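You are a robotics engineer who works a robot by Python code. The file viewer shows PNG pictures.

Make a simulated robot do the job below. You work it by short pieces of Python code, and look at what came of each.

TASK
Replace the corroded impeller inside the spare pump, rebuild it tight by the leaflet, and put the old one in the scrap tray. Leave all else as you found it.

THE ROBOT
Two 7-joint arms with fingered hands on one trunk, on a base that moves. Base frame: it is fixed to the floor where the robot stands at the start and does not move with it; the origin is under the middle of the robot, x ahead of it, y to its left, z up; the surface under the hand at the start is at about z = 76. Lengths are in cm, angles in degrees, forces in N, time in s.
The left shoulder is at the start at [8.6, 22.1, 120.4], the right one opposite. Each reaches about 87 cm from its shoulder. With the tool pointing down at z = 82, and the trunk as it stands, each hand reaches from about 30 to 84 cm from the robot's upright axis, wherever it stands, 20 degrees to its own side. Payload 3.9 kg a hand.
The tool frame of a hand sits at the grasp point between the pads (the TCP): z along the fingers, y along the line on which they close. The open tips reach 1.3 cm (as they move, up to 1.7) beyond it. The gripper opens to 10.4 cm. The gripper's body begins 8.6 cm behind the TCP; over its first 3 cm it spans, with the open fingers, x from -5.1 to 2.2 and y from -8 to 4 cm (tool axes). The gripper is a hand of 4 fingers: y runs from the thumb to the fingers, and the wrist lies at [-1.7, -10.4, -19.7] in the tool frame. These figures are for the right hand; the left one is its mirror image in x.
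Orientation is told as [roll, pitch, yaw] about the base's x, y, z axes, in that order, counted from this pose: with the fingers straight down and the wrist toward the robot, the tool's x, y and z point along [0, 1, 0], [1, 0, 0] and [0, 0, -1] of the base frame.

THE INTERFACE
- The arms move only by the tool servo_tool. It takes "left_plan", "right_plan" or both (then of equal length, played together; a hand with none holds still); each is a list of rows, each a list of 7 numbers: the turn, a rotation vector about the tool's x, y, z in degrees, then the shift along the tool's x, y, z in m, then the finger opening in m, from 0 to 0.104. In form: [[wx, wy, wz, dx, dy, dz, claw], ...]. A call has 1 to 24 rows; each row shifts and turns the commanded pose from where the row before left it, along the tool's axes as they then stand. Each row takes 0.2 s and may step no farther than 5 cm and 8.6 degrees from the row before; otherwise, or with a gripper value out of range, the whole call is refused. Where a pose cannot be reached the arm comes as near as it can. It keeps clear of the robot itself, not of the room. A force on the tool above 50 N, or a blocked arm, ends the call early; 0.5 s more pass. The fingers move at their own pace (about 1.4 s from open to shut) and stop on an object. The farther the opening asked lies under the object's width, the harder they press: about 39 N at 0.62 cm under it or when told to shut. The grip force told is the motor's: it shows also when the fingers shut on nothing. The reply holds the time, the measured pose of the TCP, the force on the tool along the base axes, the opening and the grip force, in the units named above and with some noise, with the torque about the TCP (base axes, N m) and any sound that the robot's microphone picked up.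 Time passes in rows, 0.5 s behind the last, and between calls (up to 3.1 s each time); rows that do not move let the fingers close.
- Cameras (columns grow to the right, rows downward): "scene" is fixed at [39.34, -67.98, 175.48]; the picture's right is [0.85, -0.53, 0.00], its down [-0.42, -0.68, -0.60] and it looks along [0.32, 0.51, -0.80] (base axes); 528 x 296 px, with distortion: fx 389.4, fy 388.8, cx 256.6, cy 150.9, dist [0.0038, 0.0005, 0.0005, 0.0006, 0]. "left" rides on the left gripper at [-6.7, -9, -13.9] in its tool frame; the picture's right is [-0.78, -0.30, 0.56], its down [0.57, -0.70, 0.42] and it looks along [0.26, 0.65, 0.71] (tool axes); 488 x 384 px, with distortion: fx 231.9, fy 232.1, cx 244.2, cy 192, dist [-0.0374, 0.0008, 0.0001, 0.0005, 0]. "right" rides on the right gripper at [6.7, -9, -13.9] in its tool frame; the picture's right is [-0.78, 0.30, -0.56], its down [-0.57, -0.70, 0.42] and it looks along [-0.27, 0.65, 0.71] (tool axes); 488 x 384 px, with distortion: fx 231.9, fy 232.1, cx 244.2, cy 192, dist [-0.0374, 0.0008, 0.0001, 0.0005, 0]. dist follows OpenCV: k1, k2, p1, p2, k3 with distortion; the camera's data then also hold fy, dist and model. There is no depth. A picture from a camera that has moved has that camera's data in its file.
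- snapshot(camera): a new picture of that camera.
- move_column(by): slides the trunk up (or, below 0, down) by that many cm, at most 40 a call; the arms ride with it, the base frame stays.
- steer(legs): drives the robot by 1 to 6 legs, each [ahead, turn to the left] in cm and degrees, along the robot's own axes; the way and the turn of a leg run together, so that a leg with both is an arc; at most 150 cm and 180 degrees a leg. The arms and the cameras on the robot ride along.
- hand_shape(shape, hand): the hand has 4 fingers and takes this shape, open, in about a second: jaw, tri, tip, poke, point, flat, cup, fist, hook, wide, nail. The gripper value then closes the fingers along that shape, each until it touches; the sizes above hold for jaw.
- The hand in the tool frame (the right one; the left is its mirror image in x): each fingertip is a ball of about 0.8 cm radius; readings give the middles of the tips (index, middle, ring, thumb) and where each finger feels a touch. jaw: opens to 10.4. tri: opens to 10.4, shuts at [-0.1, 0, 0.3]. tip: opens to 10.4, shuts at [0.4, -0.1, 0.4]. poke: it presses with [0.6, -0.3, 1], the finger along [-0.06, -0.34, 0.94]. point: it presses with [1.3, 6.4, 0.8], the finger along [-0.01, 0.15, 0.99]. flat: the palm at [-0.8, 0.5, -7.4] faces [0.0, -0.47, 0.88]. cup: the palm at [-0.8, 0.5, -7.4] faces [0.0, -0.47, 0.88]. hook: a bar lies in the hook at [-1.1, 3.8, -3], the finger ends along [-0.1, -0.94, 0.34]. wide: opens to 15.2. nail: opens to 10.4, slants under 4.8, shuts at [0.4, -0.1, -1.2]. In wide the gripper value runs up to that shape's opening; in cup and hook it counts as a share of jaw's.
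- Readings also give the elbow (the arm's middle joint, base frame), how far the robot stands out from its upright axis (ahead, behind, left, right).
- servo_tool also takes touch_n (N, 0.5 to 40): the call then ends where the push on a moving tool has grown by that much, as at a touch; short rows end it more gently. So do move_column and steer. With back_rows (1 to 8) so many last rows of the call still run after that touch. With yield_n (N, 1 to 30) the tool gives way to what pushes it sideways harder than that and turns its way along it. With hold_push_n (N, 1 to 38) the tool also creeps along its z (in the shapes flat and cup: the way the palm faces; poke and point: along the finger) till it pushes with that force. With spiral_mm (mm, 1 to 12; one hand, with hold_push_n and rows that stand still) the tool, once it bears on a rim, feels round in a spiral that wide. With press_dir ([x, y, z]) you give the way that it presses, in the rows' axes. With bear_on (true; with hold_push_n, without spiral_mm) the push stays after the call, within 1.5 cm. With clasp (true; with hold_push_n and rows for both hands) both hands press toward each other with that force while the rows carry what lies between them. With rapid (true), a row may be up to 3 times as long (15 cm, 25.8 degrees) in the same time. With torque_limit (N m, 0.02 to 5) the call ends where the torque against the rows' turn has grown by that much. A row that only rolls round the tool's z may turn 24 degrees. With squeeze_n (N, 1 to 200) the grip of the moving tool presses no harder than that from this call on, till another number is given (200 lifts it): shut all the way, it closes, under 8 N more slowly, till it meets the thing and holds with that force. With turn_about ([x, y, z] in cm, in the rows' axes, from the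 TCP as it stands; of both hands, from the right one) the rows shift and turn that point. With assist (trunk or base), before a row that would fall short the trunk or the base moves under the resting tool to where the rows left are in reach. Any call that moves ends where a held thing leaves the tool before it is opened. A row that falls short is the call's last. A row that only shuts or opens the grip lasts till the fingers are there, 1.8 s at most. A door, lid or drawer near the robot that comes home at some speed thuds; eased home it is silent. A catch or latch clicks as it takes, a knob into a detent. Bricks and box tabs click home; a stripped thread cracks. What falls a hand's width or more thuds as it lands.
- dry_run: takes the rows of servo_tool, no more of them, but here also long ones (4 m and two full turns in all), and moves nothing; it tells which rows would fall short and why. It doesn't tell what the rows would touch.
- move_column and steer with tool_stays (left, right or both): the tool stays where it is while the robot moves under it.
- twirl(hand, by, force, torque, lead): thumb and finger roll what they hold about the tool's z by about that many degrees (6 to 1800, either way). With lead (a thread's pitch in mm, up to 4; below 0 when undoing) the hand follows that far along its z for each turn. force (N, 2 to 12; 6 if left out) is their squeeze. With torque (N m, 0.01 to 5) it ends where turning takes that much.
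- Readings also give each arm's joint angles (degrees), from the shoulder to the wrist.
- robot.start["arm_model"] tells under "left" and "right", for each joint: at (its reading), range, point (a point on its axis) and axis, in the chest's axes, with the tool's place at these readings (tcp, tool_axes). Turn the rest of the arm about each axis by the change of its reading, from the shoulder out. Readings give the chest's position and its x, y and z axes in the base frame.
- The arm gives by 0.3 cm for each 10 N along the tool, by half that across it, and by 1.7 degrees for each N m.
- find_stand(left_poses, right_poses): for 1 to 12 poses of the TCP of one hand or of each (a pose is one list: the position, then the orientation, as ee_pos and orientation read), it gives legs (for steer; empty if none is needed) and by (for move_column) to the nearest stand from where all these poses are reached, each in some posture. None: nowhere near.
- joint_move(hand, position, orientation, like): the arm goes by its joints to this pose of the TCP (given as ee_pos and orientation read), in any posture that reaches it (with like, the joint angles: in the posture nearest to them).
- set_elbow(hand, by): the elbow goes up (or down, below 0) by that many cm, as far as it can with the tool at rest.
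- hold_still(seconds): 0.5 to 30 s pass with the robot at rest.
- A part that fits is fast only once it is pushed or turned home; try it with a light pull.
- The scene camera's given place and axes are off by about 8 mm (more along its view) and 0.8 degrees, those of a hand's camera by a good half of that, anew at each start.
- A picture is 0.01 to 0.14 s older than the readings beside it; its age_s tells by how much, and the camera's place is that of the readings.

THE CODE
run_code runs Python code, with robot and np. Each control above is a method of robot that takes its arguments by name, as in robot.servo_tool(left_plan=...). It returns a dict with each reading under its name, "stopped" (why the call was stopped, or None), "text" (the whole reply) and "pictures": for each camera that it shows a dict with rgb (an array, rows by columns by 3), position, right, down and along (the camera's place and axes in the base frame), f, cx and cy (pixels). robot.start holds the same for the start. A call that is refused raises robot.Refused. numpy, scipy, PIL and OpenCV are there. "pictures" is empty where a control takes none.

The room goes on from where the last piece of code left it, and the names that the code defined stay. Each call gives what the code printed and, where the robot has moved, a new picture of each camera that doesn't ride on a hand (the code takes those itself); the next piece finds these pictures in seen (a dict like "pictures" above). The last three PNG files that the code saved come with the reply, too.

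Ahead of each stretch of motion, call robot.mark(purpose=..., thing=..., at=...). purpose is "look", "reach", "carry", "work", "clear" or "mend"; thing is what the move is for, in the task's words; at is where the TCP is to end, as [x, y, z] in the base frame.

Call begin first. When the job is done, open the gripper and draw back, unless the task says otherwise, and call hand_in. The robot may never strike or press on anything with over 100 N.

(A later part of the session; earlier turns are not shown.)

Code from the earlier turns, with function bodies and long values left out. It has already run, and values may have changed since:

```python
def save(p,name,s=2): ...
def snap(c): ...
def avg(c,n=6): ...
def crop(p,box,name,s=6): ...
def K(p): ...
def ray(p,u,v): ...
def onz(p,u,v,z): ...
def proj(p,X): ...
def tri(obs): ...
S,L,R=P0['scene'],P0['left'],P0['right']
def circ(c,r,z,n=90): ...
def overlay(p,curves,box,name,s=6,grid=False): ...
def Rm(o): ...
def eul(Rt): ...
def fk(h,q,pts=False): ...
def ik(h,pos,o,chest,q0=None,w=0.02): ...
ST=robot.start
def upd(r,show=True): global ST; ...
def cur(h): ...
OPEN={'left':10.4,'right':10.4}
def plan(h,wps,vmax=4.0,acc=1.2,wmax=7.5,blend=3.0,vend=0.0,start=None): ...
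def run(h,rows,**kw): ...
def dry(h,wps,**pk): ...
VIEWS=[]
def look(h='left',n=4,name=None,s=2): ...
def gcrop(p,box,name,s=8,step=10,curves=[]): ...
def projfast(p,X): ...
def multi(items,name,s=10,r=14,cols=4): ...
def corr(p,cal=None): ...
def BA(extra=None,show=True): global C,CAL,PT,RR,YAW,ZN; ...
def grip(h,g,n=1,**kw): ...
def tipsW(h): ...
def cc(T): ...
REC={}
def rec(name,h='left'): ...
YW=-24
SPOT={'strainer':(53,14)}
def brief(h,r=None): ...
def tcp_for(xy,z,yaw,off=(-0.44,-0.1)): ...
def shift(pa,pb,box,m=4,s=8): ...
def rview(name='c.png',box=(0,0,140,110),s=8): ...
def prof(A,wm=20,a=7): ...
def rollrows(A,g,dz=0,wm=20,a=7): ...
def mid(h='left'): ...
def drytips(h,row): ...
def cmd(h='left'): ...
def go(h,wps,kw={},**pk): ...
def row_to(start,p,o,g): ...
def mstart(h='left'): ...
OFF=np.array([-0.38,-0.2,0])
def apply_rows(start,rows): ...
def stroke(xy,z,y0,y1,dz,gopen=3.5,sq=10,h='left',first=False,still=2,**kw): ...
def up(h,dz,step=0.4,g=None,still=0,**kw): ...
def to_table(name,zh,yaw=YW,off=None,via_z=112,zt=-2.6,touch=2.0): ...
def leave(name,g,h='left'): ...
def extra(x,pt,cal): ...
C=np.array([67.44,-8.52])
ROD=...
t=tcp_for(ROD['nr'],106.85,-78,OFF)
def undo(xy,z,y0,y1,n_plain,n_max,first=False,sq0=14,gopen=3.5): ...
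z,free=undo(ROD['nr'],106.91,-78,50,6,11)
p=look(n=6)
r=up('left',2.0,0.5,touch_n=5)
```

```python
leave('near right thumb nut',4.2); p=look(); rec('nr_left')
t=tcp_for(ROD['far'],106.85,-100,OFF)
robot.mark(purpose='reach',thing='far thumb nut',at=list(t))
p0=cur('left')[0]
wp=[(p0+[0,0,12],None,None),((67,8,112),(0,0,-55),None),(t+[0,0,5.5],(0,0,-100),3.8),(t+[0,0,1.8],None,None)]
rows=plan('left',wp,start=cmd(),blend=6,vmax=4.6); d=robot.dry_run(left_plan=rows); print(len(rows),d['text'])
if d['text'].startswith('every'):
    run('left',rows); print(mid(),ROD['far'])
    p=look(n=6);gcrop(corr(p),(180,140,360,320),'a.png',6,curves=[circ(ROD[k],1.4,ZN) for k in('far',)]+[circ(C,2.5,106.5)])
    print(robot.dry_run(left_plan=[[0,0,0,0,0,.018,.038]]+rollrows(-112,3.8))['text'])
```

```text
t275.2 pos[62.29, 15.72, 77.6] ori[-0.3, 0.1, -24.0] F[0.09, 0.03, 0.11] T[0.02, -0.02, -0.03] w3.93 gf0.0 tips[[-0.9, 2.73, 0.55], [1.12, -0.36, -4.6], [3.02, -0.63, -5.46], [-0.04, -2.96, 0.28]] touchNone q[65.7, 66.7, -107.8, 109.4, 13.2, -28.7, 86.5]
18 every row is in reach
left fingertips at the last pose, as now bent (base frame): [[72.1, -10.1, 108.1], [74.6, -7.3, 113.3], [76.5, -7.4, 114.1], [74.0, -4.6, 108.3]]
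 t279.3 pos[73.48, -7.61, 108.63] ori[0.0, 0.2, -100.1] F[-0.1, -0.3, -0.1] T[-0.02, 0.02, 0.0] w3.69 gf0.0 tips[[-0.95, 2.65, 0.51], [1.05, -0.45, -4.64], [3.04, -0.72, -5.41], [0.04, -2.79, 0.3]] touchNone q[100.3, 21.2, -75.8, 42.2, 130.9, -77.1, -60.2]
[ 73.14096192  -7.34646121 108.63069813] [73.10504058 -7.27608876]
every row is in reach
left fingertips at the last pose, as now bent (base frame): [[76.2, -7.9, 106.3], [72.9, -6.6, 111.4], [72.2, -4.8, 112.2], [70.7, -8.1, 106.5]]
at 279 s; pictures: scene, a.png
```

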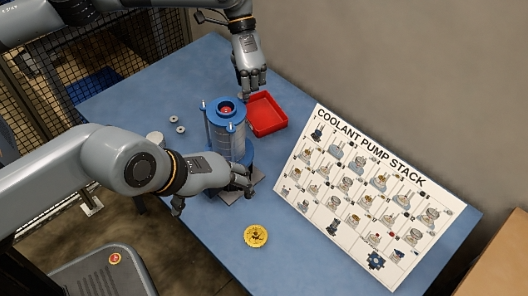

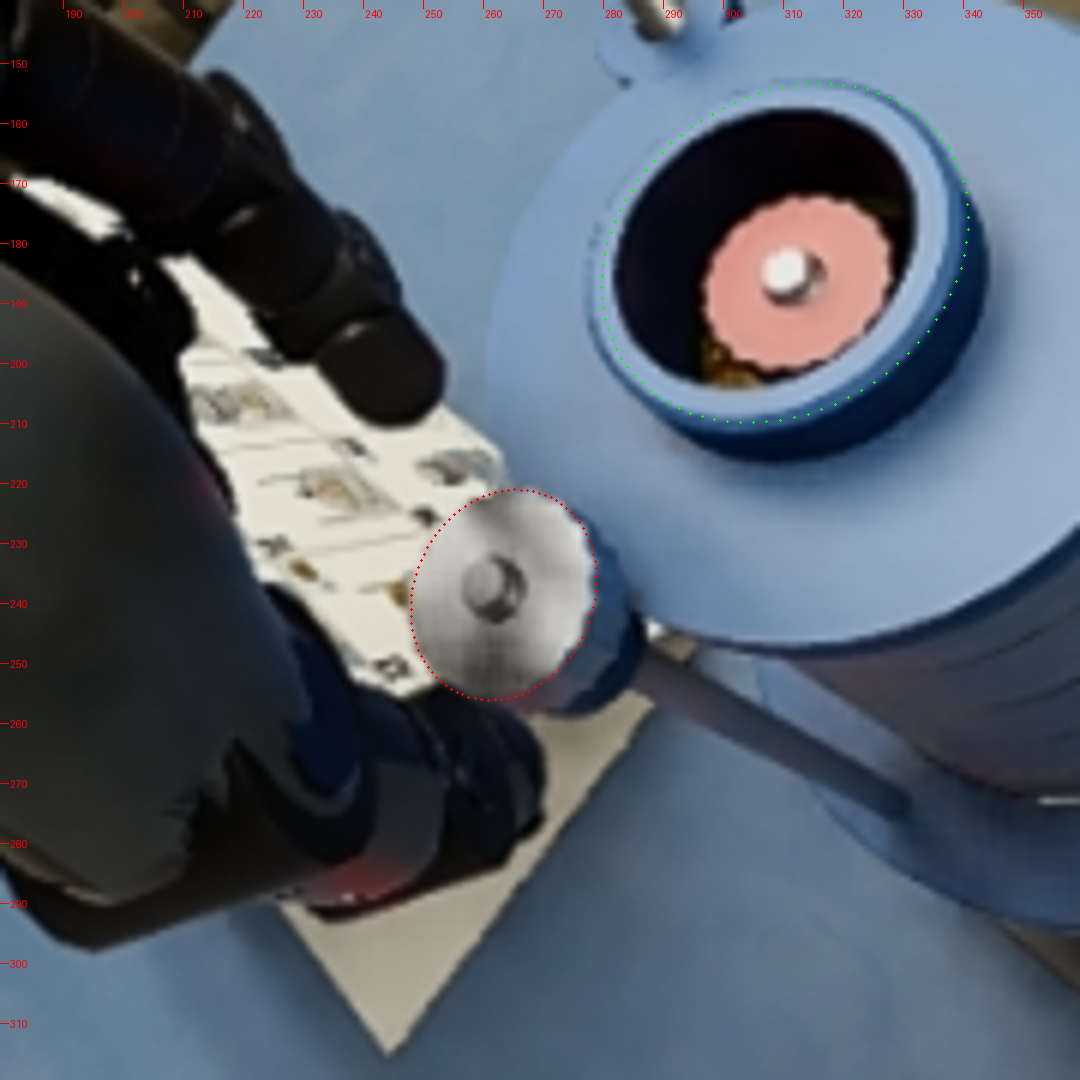

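```python
go('left',[(t,(0,0,-100),3.7)],vmax=0.7,acc=0.4,kw=dict(touch_n=4))
print(mid(),ROD['far'])
if not ST['stopped']:
    robot.mark(purpose='work',thing='far thumb nut',at=list(tcp_for(ROD['far'],107.3,12,OFF)))
    z,free=undo(ROD['far'],106.85,-100,12,12,16,first=True); print(z,free)
p=look(n=6);gcrop(corr(p),(200,160,340,300),'a.png',6,curves=[circ(ROD['far'],1.4,ZN)]);rview();
```

```text
t280.5 pos[73.48, -7.7, 106.88] ori[0.0, 0.2, -100.0] F[-0.9, -0.3, -0.9] T[0.01, -0.03, 0.02] w3.63 gf0.0 tips[[-0.95, 2.65, 0.51], [1.05, -0.45, -4.64], [3.04, -0.72, -5.41], [0.04, -2.79, 0.3]] touchNone q[98.6, 21.6, -76.1, 44.4, 130.1, -75.2, -60.1]
[ 73.14050248  -7.43705334 106.88069813] [73.10504058 -7.27608876]
t283.6 z106.85 mid[ 73.13  -7.11 106.57] ori[-0.3, -0.1, 11.9] F[-0.4, 1.9, -0.2] T[0.01, 0.0, -0.03] w2.08  
t289.8 z106.88 mid[ 73.02  -7.2  106.57] ori[-0.3, 0.1, 12.2] F[-1.1, 0.7, 0.2] T[0.01, -0.02, -0.06] w2.18  
t295.6 z106.91 mid[ 72.99  -7.1  106.65] ori[0.1, 0.1, 11.9] F[-0.2, 1.3, 1.2] T[0.03, -0.02, -0.04] w2.1  
t301.6 z106.94 mid[ 73.14  -7.03 106.61] ori[0.1, 0.1, 11.9] F[-1.6, -0.1, 0.0] T[0.01, 0.05, -0.04] w2.06  
t307.7 z106.97 mid[ 72.97  -7.19 106.68] ori[-0.1, -0.2, 12.0] F[-1.5, 0.3, -0.5] T[0.0, 0.0, 0.0] w2.2  
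t313.7 z107.01 mid[ 73.06  -7.3  106.64] ori[-0.1, -0.1, 11.8] F[-2.3, 1.1, 0.3] T[-0.02, -0.02, -0.05] w2.04  
t319.8 z107.04 mid[ 73.04  -7.39 106.65] ori[0.2, -0.1, 12.0] F[-0.5, 0.0, 0.4] T[-0.03, -0.01, -0.05] w2.04  
t325.8 z107.07 mid[ 73.    -7.13 106.71] ori[-0.4, -0.1, 11.8] F[0.1, -1.2, 0.2] T[-0.01, -0.01, -0.03] w2.12  
t331.8 z107.10 mid[ 73.04  -7.18 106.8 ] ori[-0.3, 0.0, 11.9] F[-0.7, 1.9, -0.4] T[0.03, 0.01, -0.03] w2.47  
t337.7 z107.13 mid[ 73.11  -7.2  106.91] ori[0.0, 0.0, 12.1] F[-1.4, -0.1, 0.2] T[-0.02, 0.02, -0.04] w1.88  
t343.6 z107.16 mid[ 72.98  -7.13 106.85] ori[-0.1, -0.1, 12.1] F[-0.9, 0.1, 0.9] T[-0.01, 0.01, -0.05] w1.82  
t349.4 z107.19 mid[ 73.14  -7.15 106.93] ori[0.0, 0.1, 12.0] F[-2.0, 0.3, 0.7] T[-0.01, -0.01, -0.03] w1.91  
t355.6 z107.22 mid[ 73.06  -7.16 107.11] ori[0.3, -0.1, 11.9] F[-1.34, 1.04, -3.52] T[0.02, 0.03, -0.05] w1.9  
t362.0 z107.25 mid[ 73.08  -7.31 107.28] ori[-0.2, -0.1, 12.0] F[-1.33, 0.27, -0.65] T[0.01, -0.02, -0.01] w1.96  
107.28555555555562 True
at 362 s; pictures: scene, a.png, c.png
```

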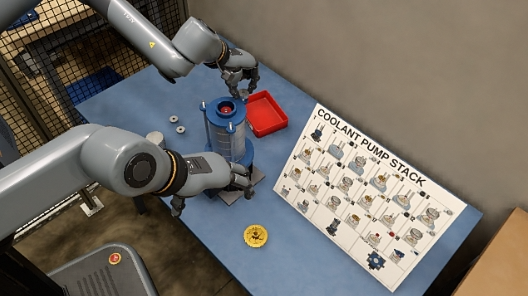

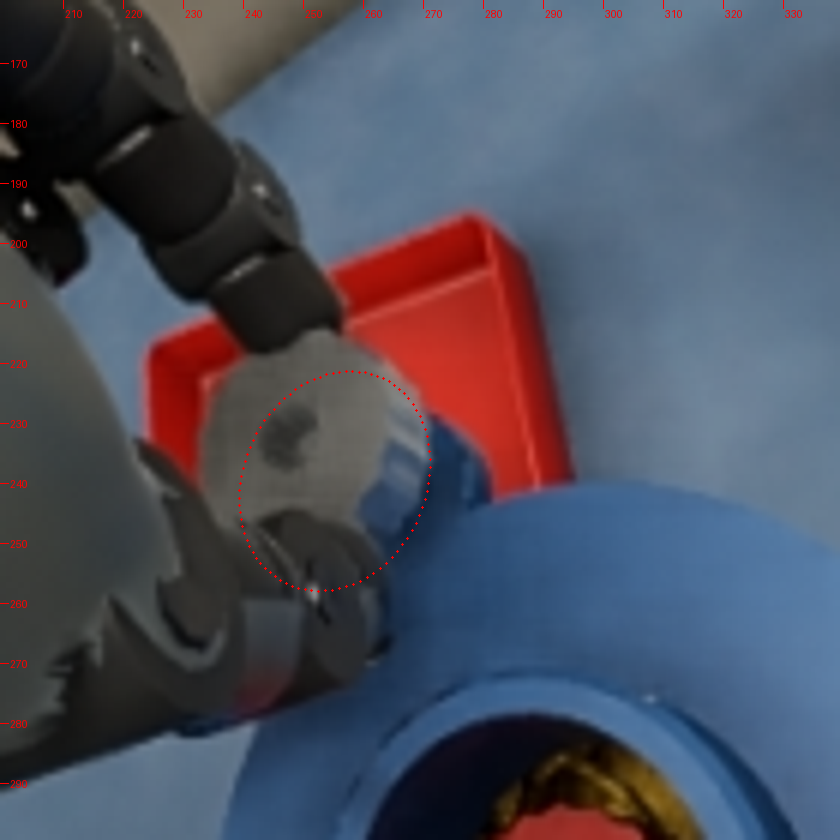

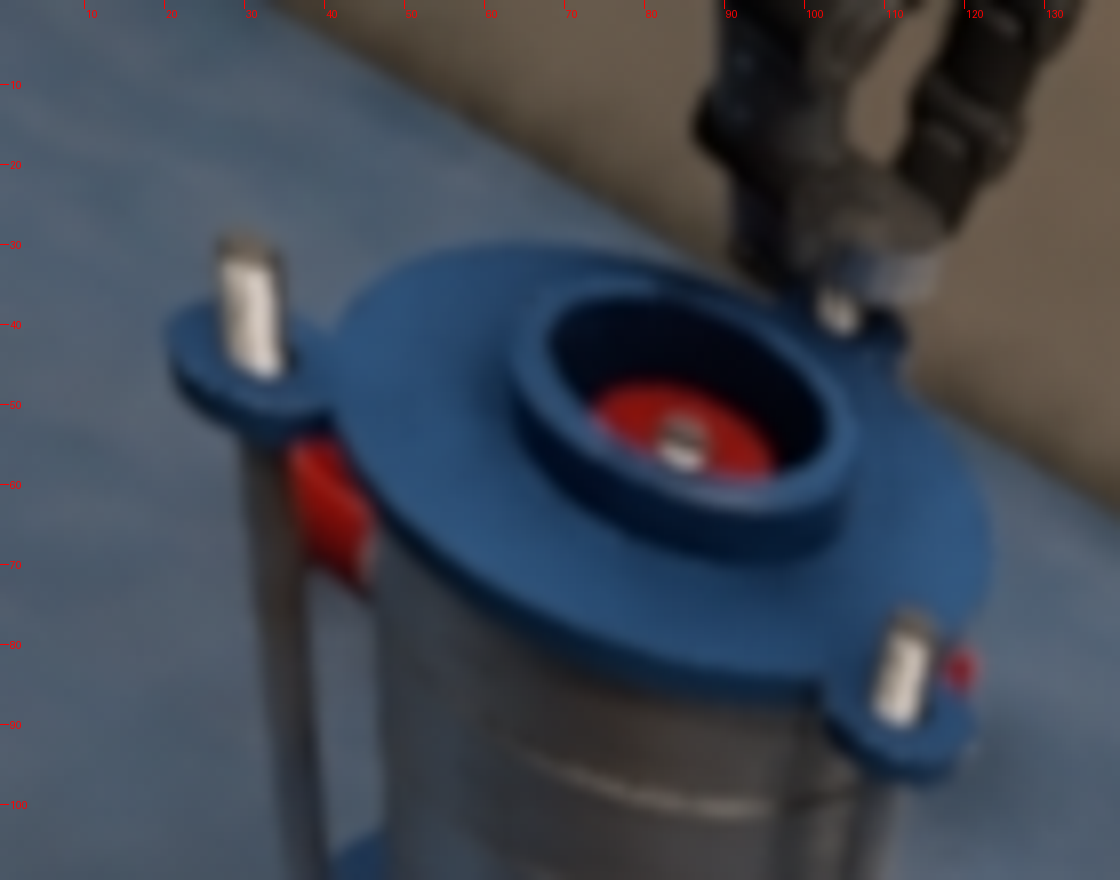

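```python
rec('far_free')
robot.mark(purpose='carry',thing='far thumb nut',at=list(tcp_for(SPOT['far'],77.5,YW,OFF)))
r=up('left',2.0,0.5,touch_n=5)
if not r['stopped']:
    p=look(n=6,name='left.png');rec('far_held')
    to_table('far',78.6,via_z=111,zt=-1.8,touch=2.5)
    gcrop(corr(VIEWS[-1]),(200,160,340,300),'a.png',6)
S2=avg('scene',10)|{'hand':'scene'}; gcrop(S2,(185,80,275,150),'b.png',12)
```

```text
t363.2 pos[73.18, -7.03, 109.54] ori[-0.3, 0.0, 11.9] F[-0.2, 0.6, -0.6] T[0.05, 0.0, 0.0] w1.96 gf10.1 tips[[-0.81, 1.56, 0.41], [1.12, -0.2, -5.73], [2.94, -0.4, -6.46], [0.13, -2.08, 0.29]] touch[[-0.63, 1.07, 0.41], None, None, [-0.11, -1.53, 0.35]] q[115.7, 31.2, -100.8, 87.0, 81.9, -69.5, 94.5]
 t366.8 pos[62.31, 10.15, 78.71] ori[-0.1, 0.4, -24.0] F[-0.1, -1.1, 0.0] T[0.01, 0.0, 0.0] w1.95 gf10.0 tips[[-0.81, 1.56, 0.41], [1.12, -0.2, -5.73], [2.94, -0.4, -6.46], [0.01, -2.11, 0.35]] touch[[-0.64, 1.11, 0.39], None, None, [-0.04, -1.47, 0.29]] q[71.0, 59.9, -109.7, 110.5, 16.6, -34.9, 89.5]
 t368.8 pos[62.25, 10.25, 77.53] ori[-0.2, 0.4, -24.0] F[-0.8, 0.0, 0.6] T[-0.03, -0.03, 0.02] w1.95 gf9.7 tips[[-0.81, 1.56, 0.41], [1.12, -0.2, -5.73], [2.94, -0.4, -6.46], [0.01, -2.11, 0.35]] touch[[-0.7, 1.15, 0.31], None, None, [-0.06, -1.52, 0.37]] q[69.2, 58.8, -109.1, 108.8, 15.2, -34.5, 89.9]
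  STOP: stopped in row 8 (left hand): the force on the tool changed by as much as was asked; the commanded pose now lies on the row's line, as far along as the tool got
at 369 s; pictures: scene, left.png, a.png, b.png
```

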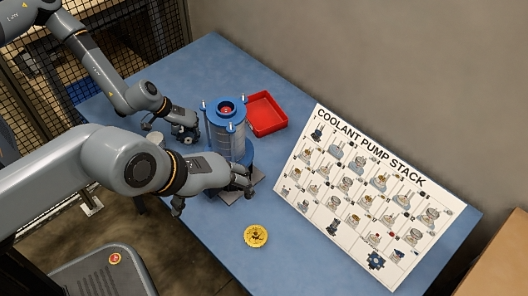

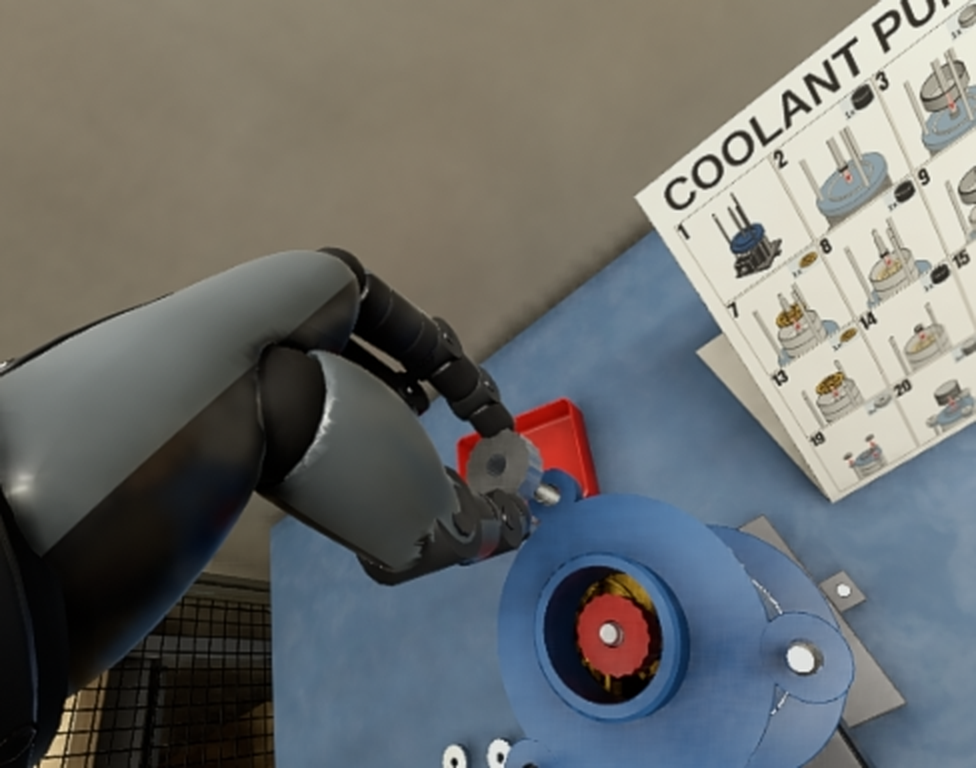

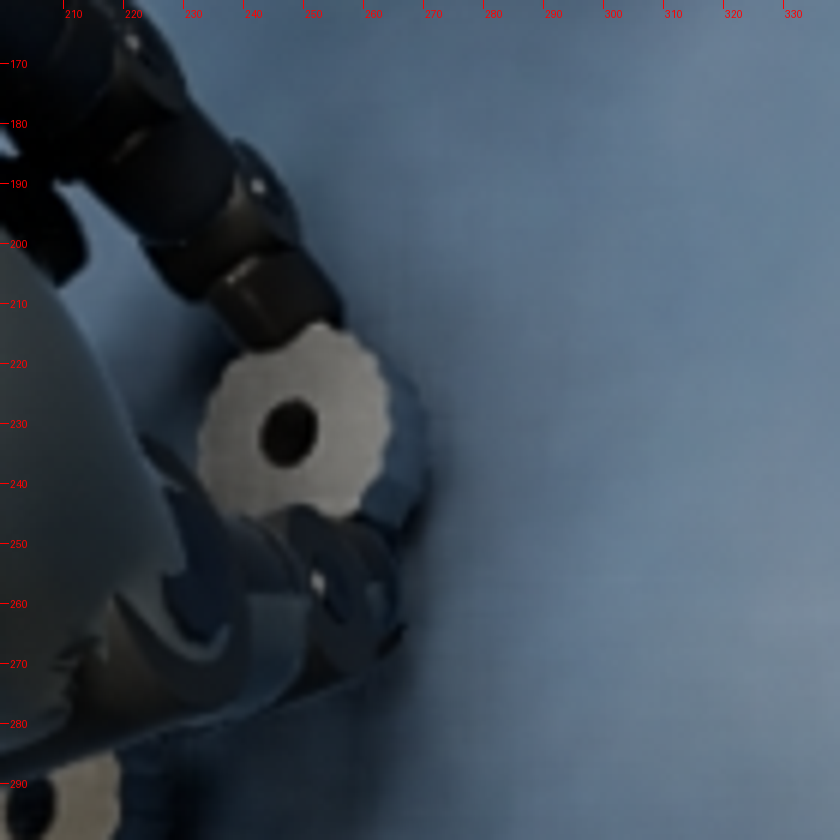

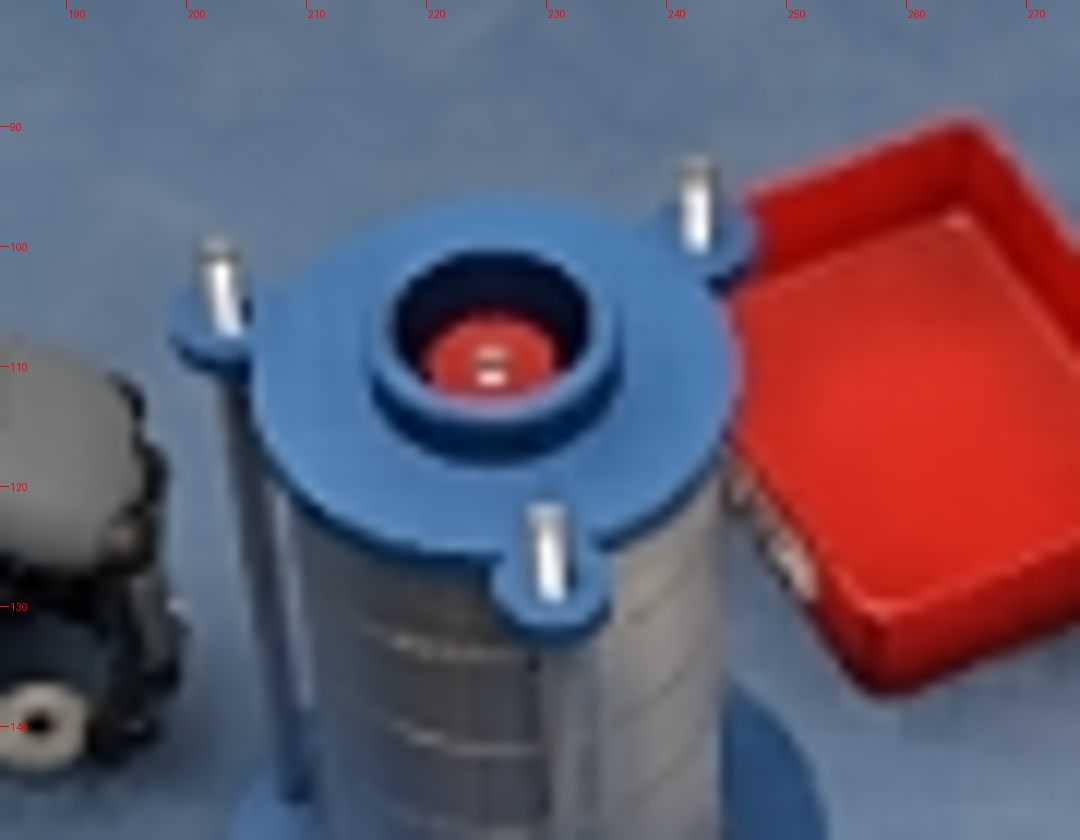

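```python
print(onz(corr(R),119,83,79))
for i,v in enumerate(VIEWS[18:]): print(i+18,v['tcp'][0],eul(v['tcp'][1]).round(0))
cv=[circ(C,2.0,106.75),circ(C,2.35,106.75),circ(C,2.5,105.5),circ(C,4.9,105.5),circ(C,4.9,104.8)]+[circ(ROD[k],1.15,105.2) for k in ROD]+[circ(ROD[k],.27,107.12) for k in ROD]
v100=[v for v in VIEWS if abs(eul(v['tcp'][1])[2]+100)<1][0]
gcrop(corr(v100),(250,125,400,260),'a.png',8,curves=cv)
gcrop(corr(REC['far_held']['view']),(240,225,440,384),'b.png',6,curves=cv)
gcrop(corr(avg('right',6)|{'hand':'right'}),(0,0,140,110),'c.png',8,curves=cv);
```

```text
[93.99567209 -0.14624913 79.        ]
18 [ 66.12 -14.52 109.04] [  0.   0. -95.]
19 [ 66.1  -14.21 106.83] [ -0.   0. -78.]
20 [ 65.52 -13.54 106.83] [-0. -0. 50.]
21 [ 65.45 -13.72 107.46] [ 0.  0. 50.]
22 [ 65.36 -13.68 109.56] [ 0.  0. 50.]
23 [62.32 15.66 78.65] [ -0.   0. -24.]
24 [62.29 15.71 77.61] [ -0.   0. -24.]
25 [62.29 15.72 77.6 ] [ -0.   0. -24.]
26 [ 73.48  -7.61 108.63] [   0.    0. -100.]
27 [ 73.26  -6.92 107.63] [-0. -0. 12.]
28 [ 73.18  -7.03 109.54] [-0.  0. 12.]
29 [62.31 10.15 78.71] [ -0.   0. -24.]
30 [62.25 10.25 77.53] [ -0.   0. -24.]
at 369 s; pictures: a.png, b.png, c.png
```

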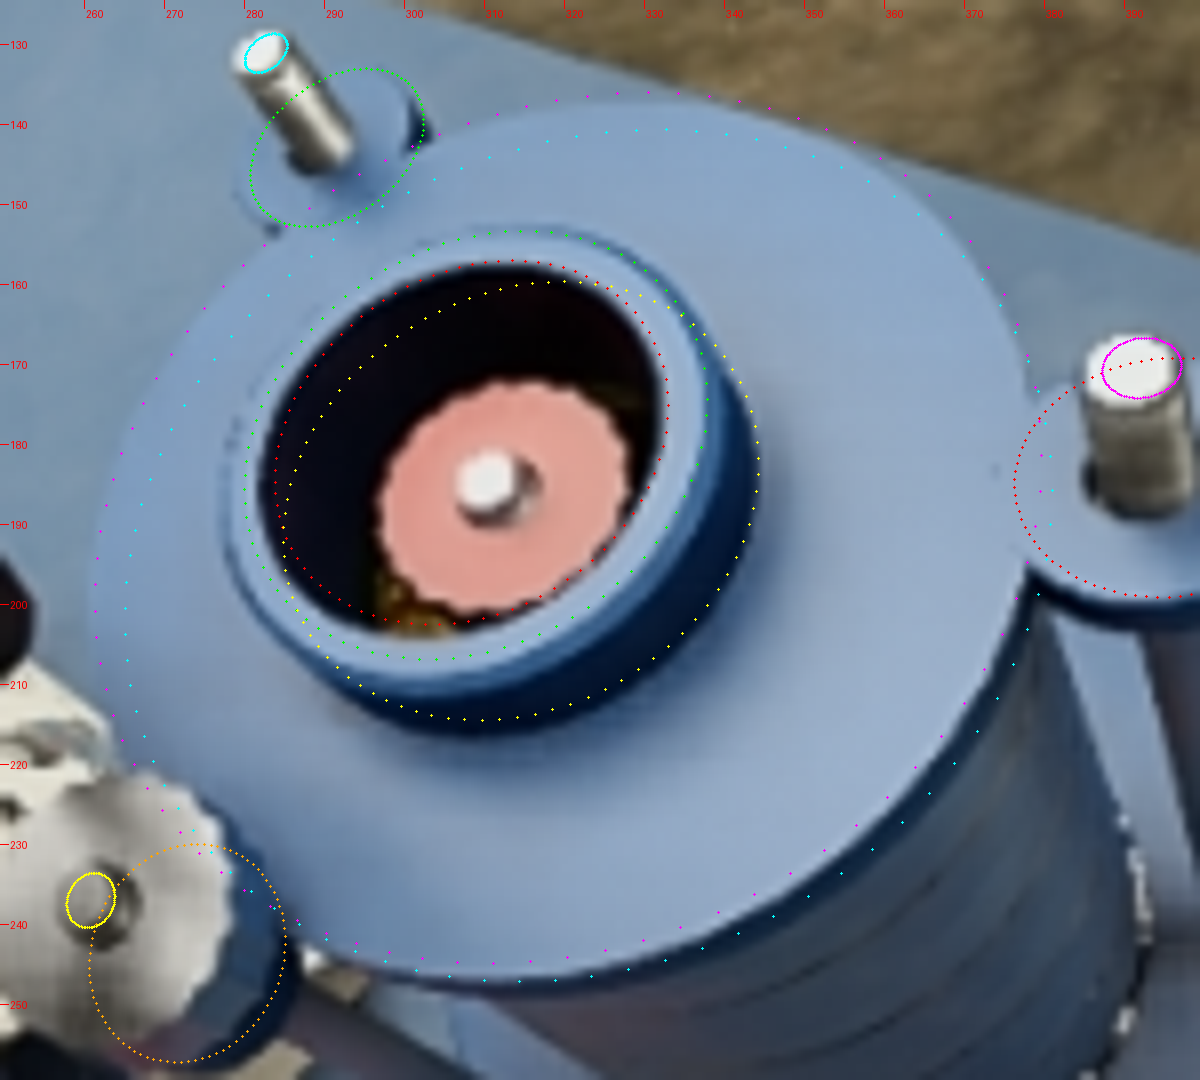

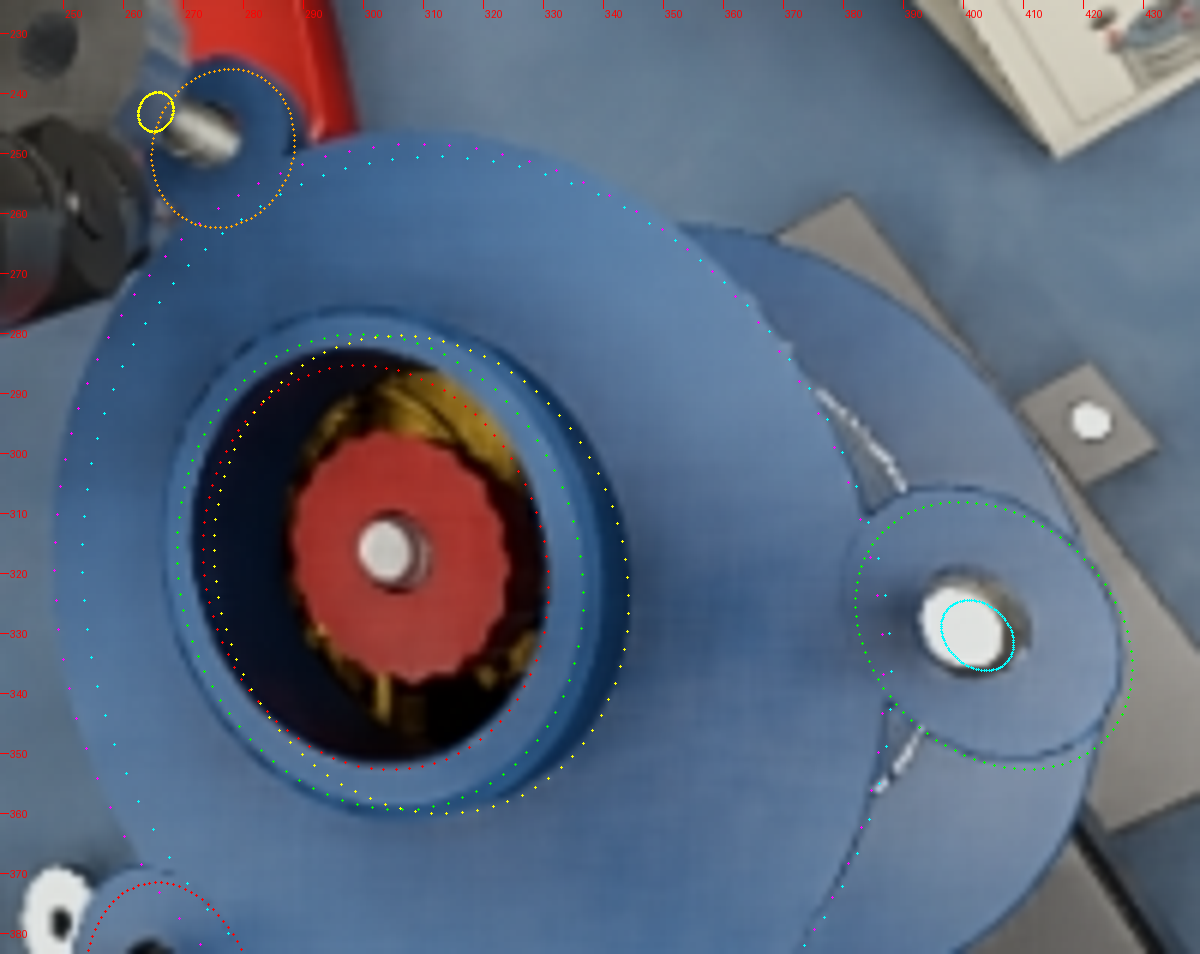

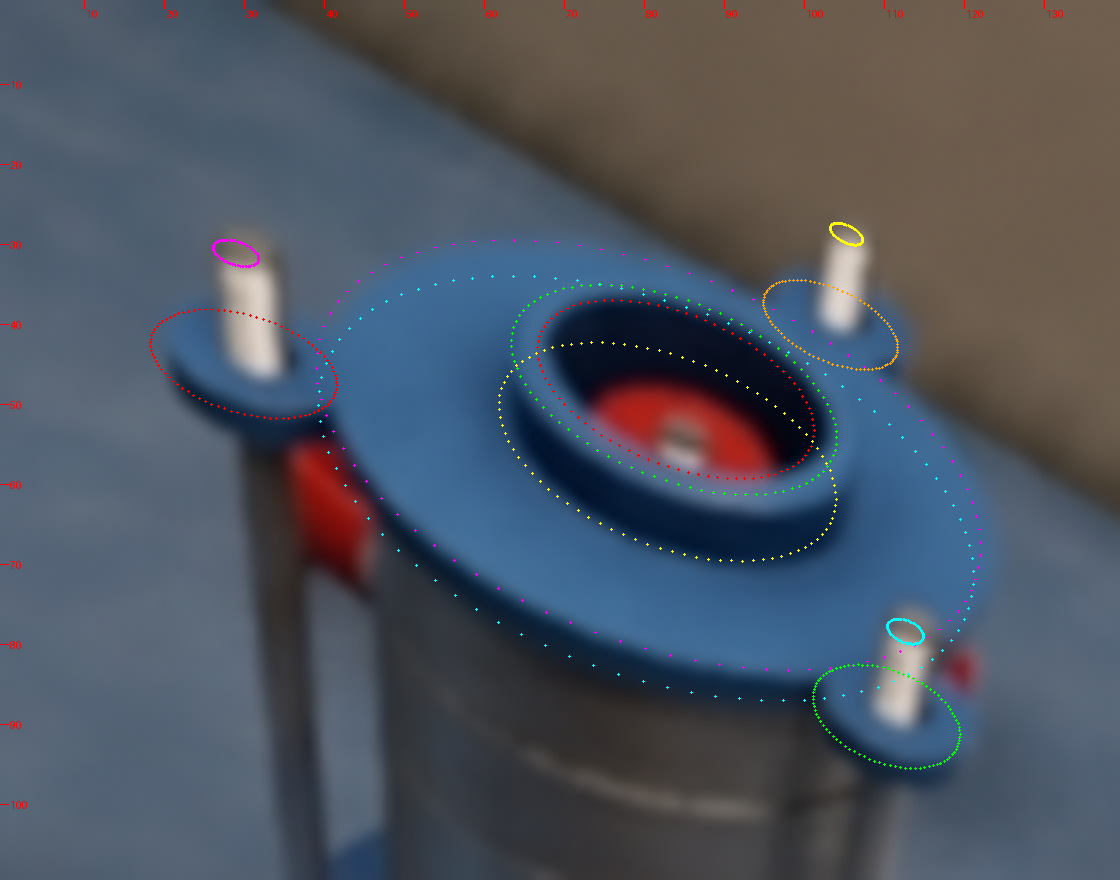

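```python
leave('far thumb nut',4.2); p=look(); rec('far_left')
OT=np.array([0,-0.15,0])
t=tcp_for(C,106.7,YW,OT)
robot.mark(purpose='reach',thing='pump cover',at=list(t))
p0=cur('left')[0]
go('left',[(p0+[0,0,10],None,None),((63,7,112.5),None,8),(t+[0,0,5],(0,0,YW),9.6)],blend=6,vmax=4.6)
upd(robot.hand_shape(shape='tri',hand='left')); OPEN['left']=10.4; brief('left')
Lc=look(n=6,name='left.png')
go('left',[(t+[0,0,2.6],None,6.6),(t+[0,0,0.8],None,6.4)],vmax=0.6,acc=0.5,blend=0.3)
up('left',-1.1,0.2,touch_n=2.5)
print(tipsW('left').round(2))
```

```text
t370.1 pos[62.25, 10.25, 77.48] ori[-0.2, 0.3, -23.9] F[-0.08, -0.06, 0.39] T[0.04, -0.02, 0.02] w3.98 gf0.0 tips[[-0.95, 2.76, 0.46], [1.09, -0.33, -4.73], [2.99, -0.7, -5.5], [0.03, -3.0, 0.36]] touchNone q[69.1, 58.8, -109.1, 108.7, 15.2, -34.5, 89.9]
 t373.6 pos[67.42, -8.54, 111.61] ori[-0.1, 0.1, -23.9] F[1.0, -0.1, 0.3] T[0.02, 0.01, -0.01] w9.59 gf0.1 tips[[-1.18, 5.23, 0.47], [1.06, -0.38, -4.6], [2.96, -0.68, -5.36], [0.12, -5.61, 0.18]] touchNone q[115.3, 44.2, -96.2, 103.4, 82.6, -53.7, 66.9]
 t374.5 pos[67.46, -8.62, 111.71] ori[-0.1, 0.0, -23.9] F[0.1, -0.2, -0.6] T[0.01, 0.0, 0.02] w9.23 gf0.0 tips[[-1.12, 5.86, 0.29], [1.1, 5.38, 0.42], [2.96, -0.68, -5.36], [0.01, -5.99, 0.13]] touchNone q[115.3, 44.2, -96.1, 103.3, 82.5, -53.7, 66.9]
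 t378.2 pos[67.57, -8.49, 107.46] ori[-0.1, 0.0, -23.9] F[0.1, -0.1, 1.2] T[0.03, 0.02, -0.03] w6.47 gf0.1 tips[[-1.01, 3.95, 0.44], [1.1, 3.99, 0.38], [2.96, -0.68, -5.36], [-0.1, -4.04, 0.33]] touchNone q[113.0, 42.9, -99.6, 104.5, 77.0, -50.4, 71.2]
 t379.7 pos[67.55, -8.42, 106.5] ori[-0.3, -0.1, -23.9] F[0.0, 1.0, 1.8] T[-0.02, -0.1, 0.0] w6.48 gf0.1 tips[[-1.01, 3.95, 0.44], [1.1, 3.99, 0.38], [2.96, -0.68, -5.36], [-0.1, -4.04, 0.33]] touch[None, [1.1, 3.92, 1.33], None, None] q[112.1, 42.7, -100.1, 104.9, 75.2, -49.8, 72.4]
[[ 70.75 -10.95 106.07]
 [ 71.64  -9.03 106.12]
 [ 68.13  -5.41 111.84]
 [ 63.82  -6.88 106.16]]
at 380 s; pictures: scene, left.png
```

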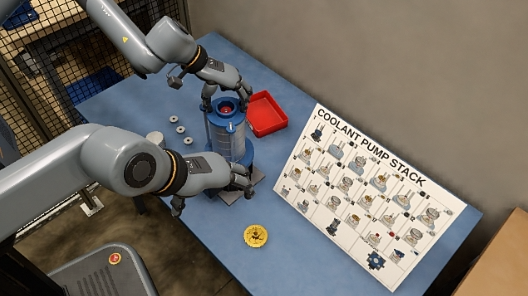

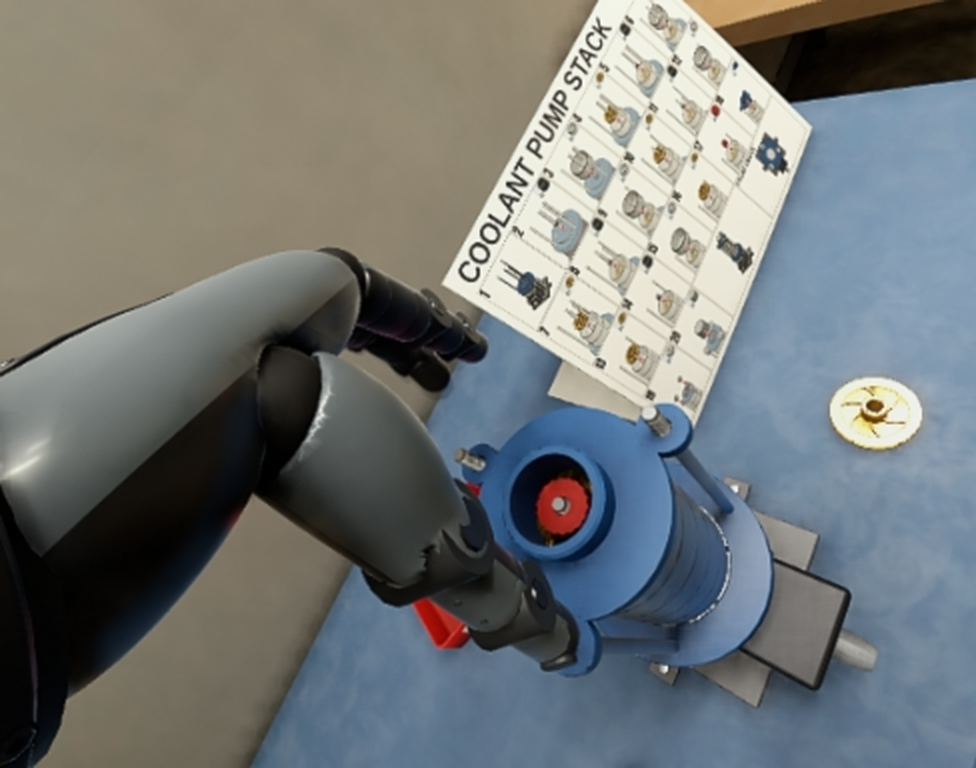

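```python
run('left',[[0,0,0,0,0,-0.0018,0.064],[0]*7,[0]*7,[0]*7],squeeze_n=20)
print(cc(tipsW('left')[[0,1,3]])); look(n=6); rec('cover_pump')
robot.mark(purpose='work',thing='pump cover',at=[67.55,-8.5,110])
up('left',3.3,0.3,touch_n=15,still=2)
print(cc(tipsW('left')[[0,1,3]]))
look(n=6,name='left.png');rec('cover_held');rview();
```

```text
t381.2 pos[67.52, -8.42, 106.49] ori[-0.2, -0.1, -24.0] F[0.52, -0.02, 0.48] T[0.01, 0.0, -0.05] w4.38 gf20.3 tips[[-0.86, 2.89, 0.38], [1.13, 2.86, 0.41], [3.03, -0.72, -5.59], [0.09, -3.17, 0.27]] touch[[-0.88, 2.37, 0.47], [1.0, 2.4, 0.51], None, [-0.07, -2.71, 0.4]] q[112.1, 42.7, -100.1, 104.9, 75.3, -49.9, 72.2]
(array([67.49710022, -8.31196222]), np.float64(3.104660485566565))
 t384.5 pos[67.3, -8.54, 109.86] ori[-0.2, 0.2, -24.0] F[0.16, 0.11, -4.47] T[0.02, 0.0, -0.01] w4.08 gf20.2 tips[[-0.86, 2.89, 0.38], [1.06, 2.75, 0.38], [3.0, -0.49, -6.36], [0.01, -3.09, 0.33]] touch[[-1.02, 2.42, 0.39], [0.92, 2.3, 0.35], None, [-0.15, -2.61, 0.25]] q[114.8, 43.9, -98.0, 104.3, 80.5, -52.0, 68.8]
(array([67.20431818, -8.61882217]), np.float64(3.0381452050642257))
at 385 s; pictures: scene, left.png, c.png
```

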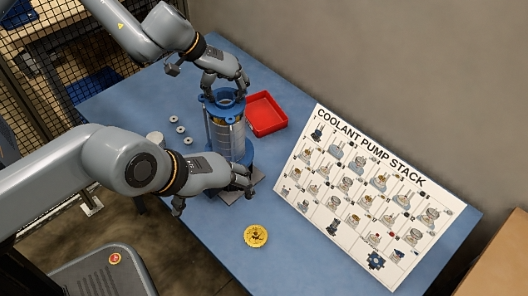

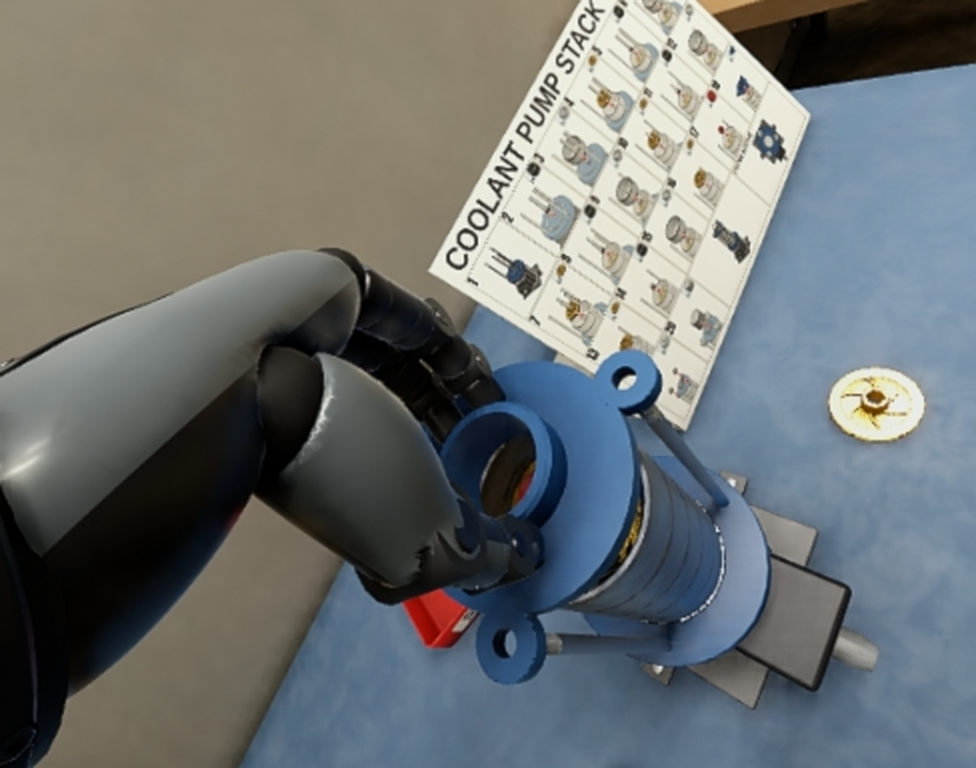

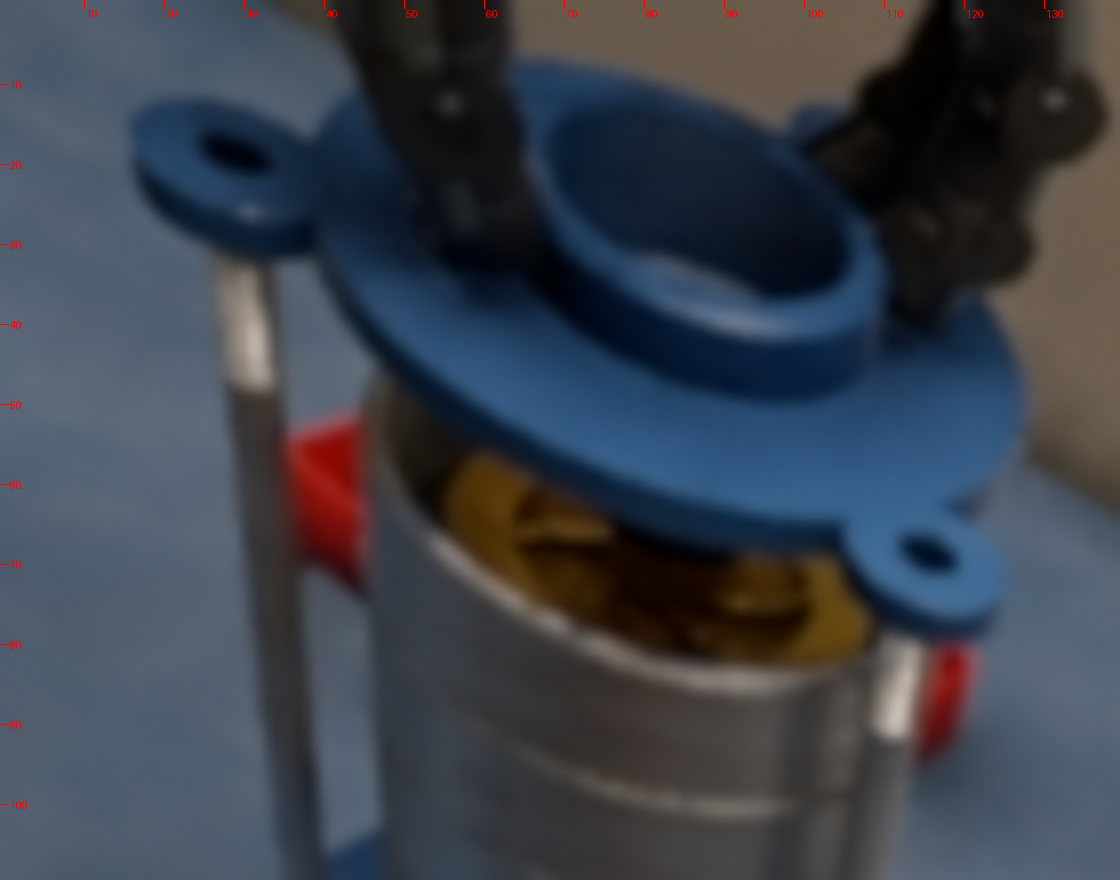

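```python
SPOT['cover']=(54,31)
robot.mark(purpose='carry',thing='pump cover',at=[54,31,78.2])
to_table('cover',80.0,off=OT,via_z=114,zt=-3.0,touch=5)
save(VIEWS[-1],'left.png'); rview();
S2=avg('scene',10)|{'hand':'scene'}; gcrop(S2,(185,80,275,150),'b.png',12)
```

```text
t387.5 pos[56.21, 24.22, 99.39] ori[-0.2, 0.0, -24.1] F[-1.2, 0.3, -4.0] T[0.03, 0.01, -0.03] w4.0 gf19.7 tips[[-0.86, 2.89, 0.38], [1.06, 2.75, 0.38], [3.0, -0.41, -6.46], [-0.09, -3.07, 0.26]] touch[[-0.88, 2.35, 0.42], [0.93, 2.21, 0.39], None, [-0.15, -2.54, 0.23]] q[95.4, 108.4, -110.1, 143.3, 63.1, -36.6, 42.9]
  STOP: stopped in row 13 (left hand): the arm was blocked; the commanded pose is now the measured one
  extra {'the left forearm leant on something, up to 18 N': '', 'stops so far': 1}
 t391.5 pos[56.33, 24.15, 96.23] ori[-0.2, 0.0, -23.9] F[-1.4, 0.6, -4.0] T[-0.03, 0.0, 0.0] w4.0 gf20.3 tips[[-0.86, 2.89, 0.38], [1.06, 2.75, 0.38], [3.0, -0.41, -6.46], [-0.09, -3.07, 0.26]] touch[[-0.88, 2.4, 0.37], [0.94, 2.16, 0.37], None, [-0.15, -2.58, 0.29]] q[90.5, 105.6, -111.9, 141.6, 53.5, -33.0, 48.8]
  extra {'stops so far': 1}
at 392 s; pictures: scene, left.png, c.png, b.png
```

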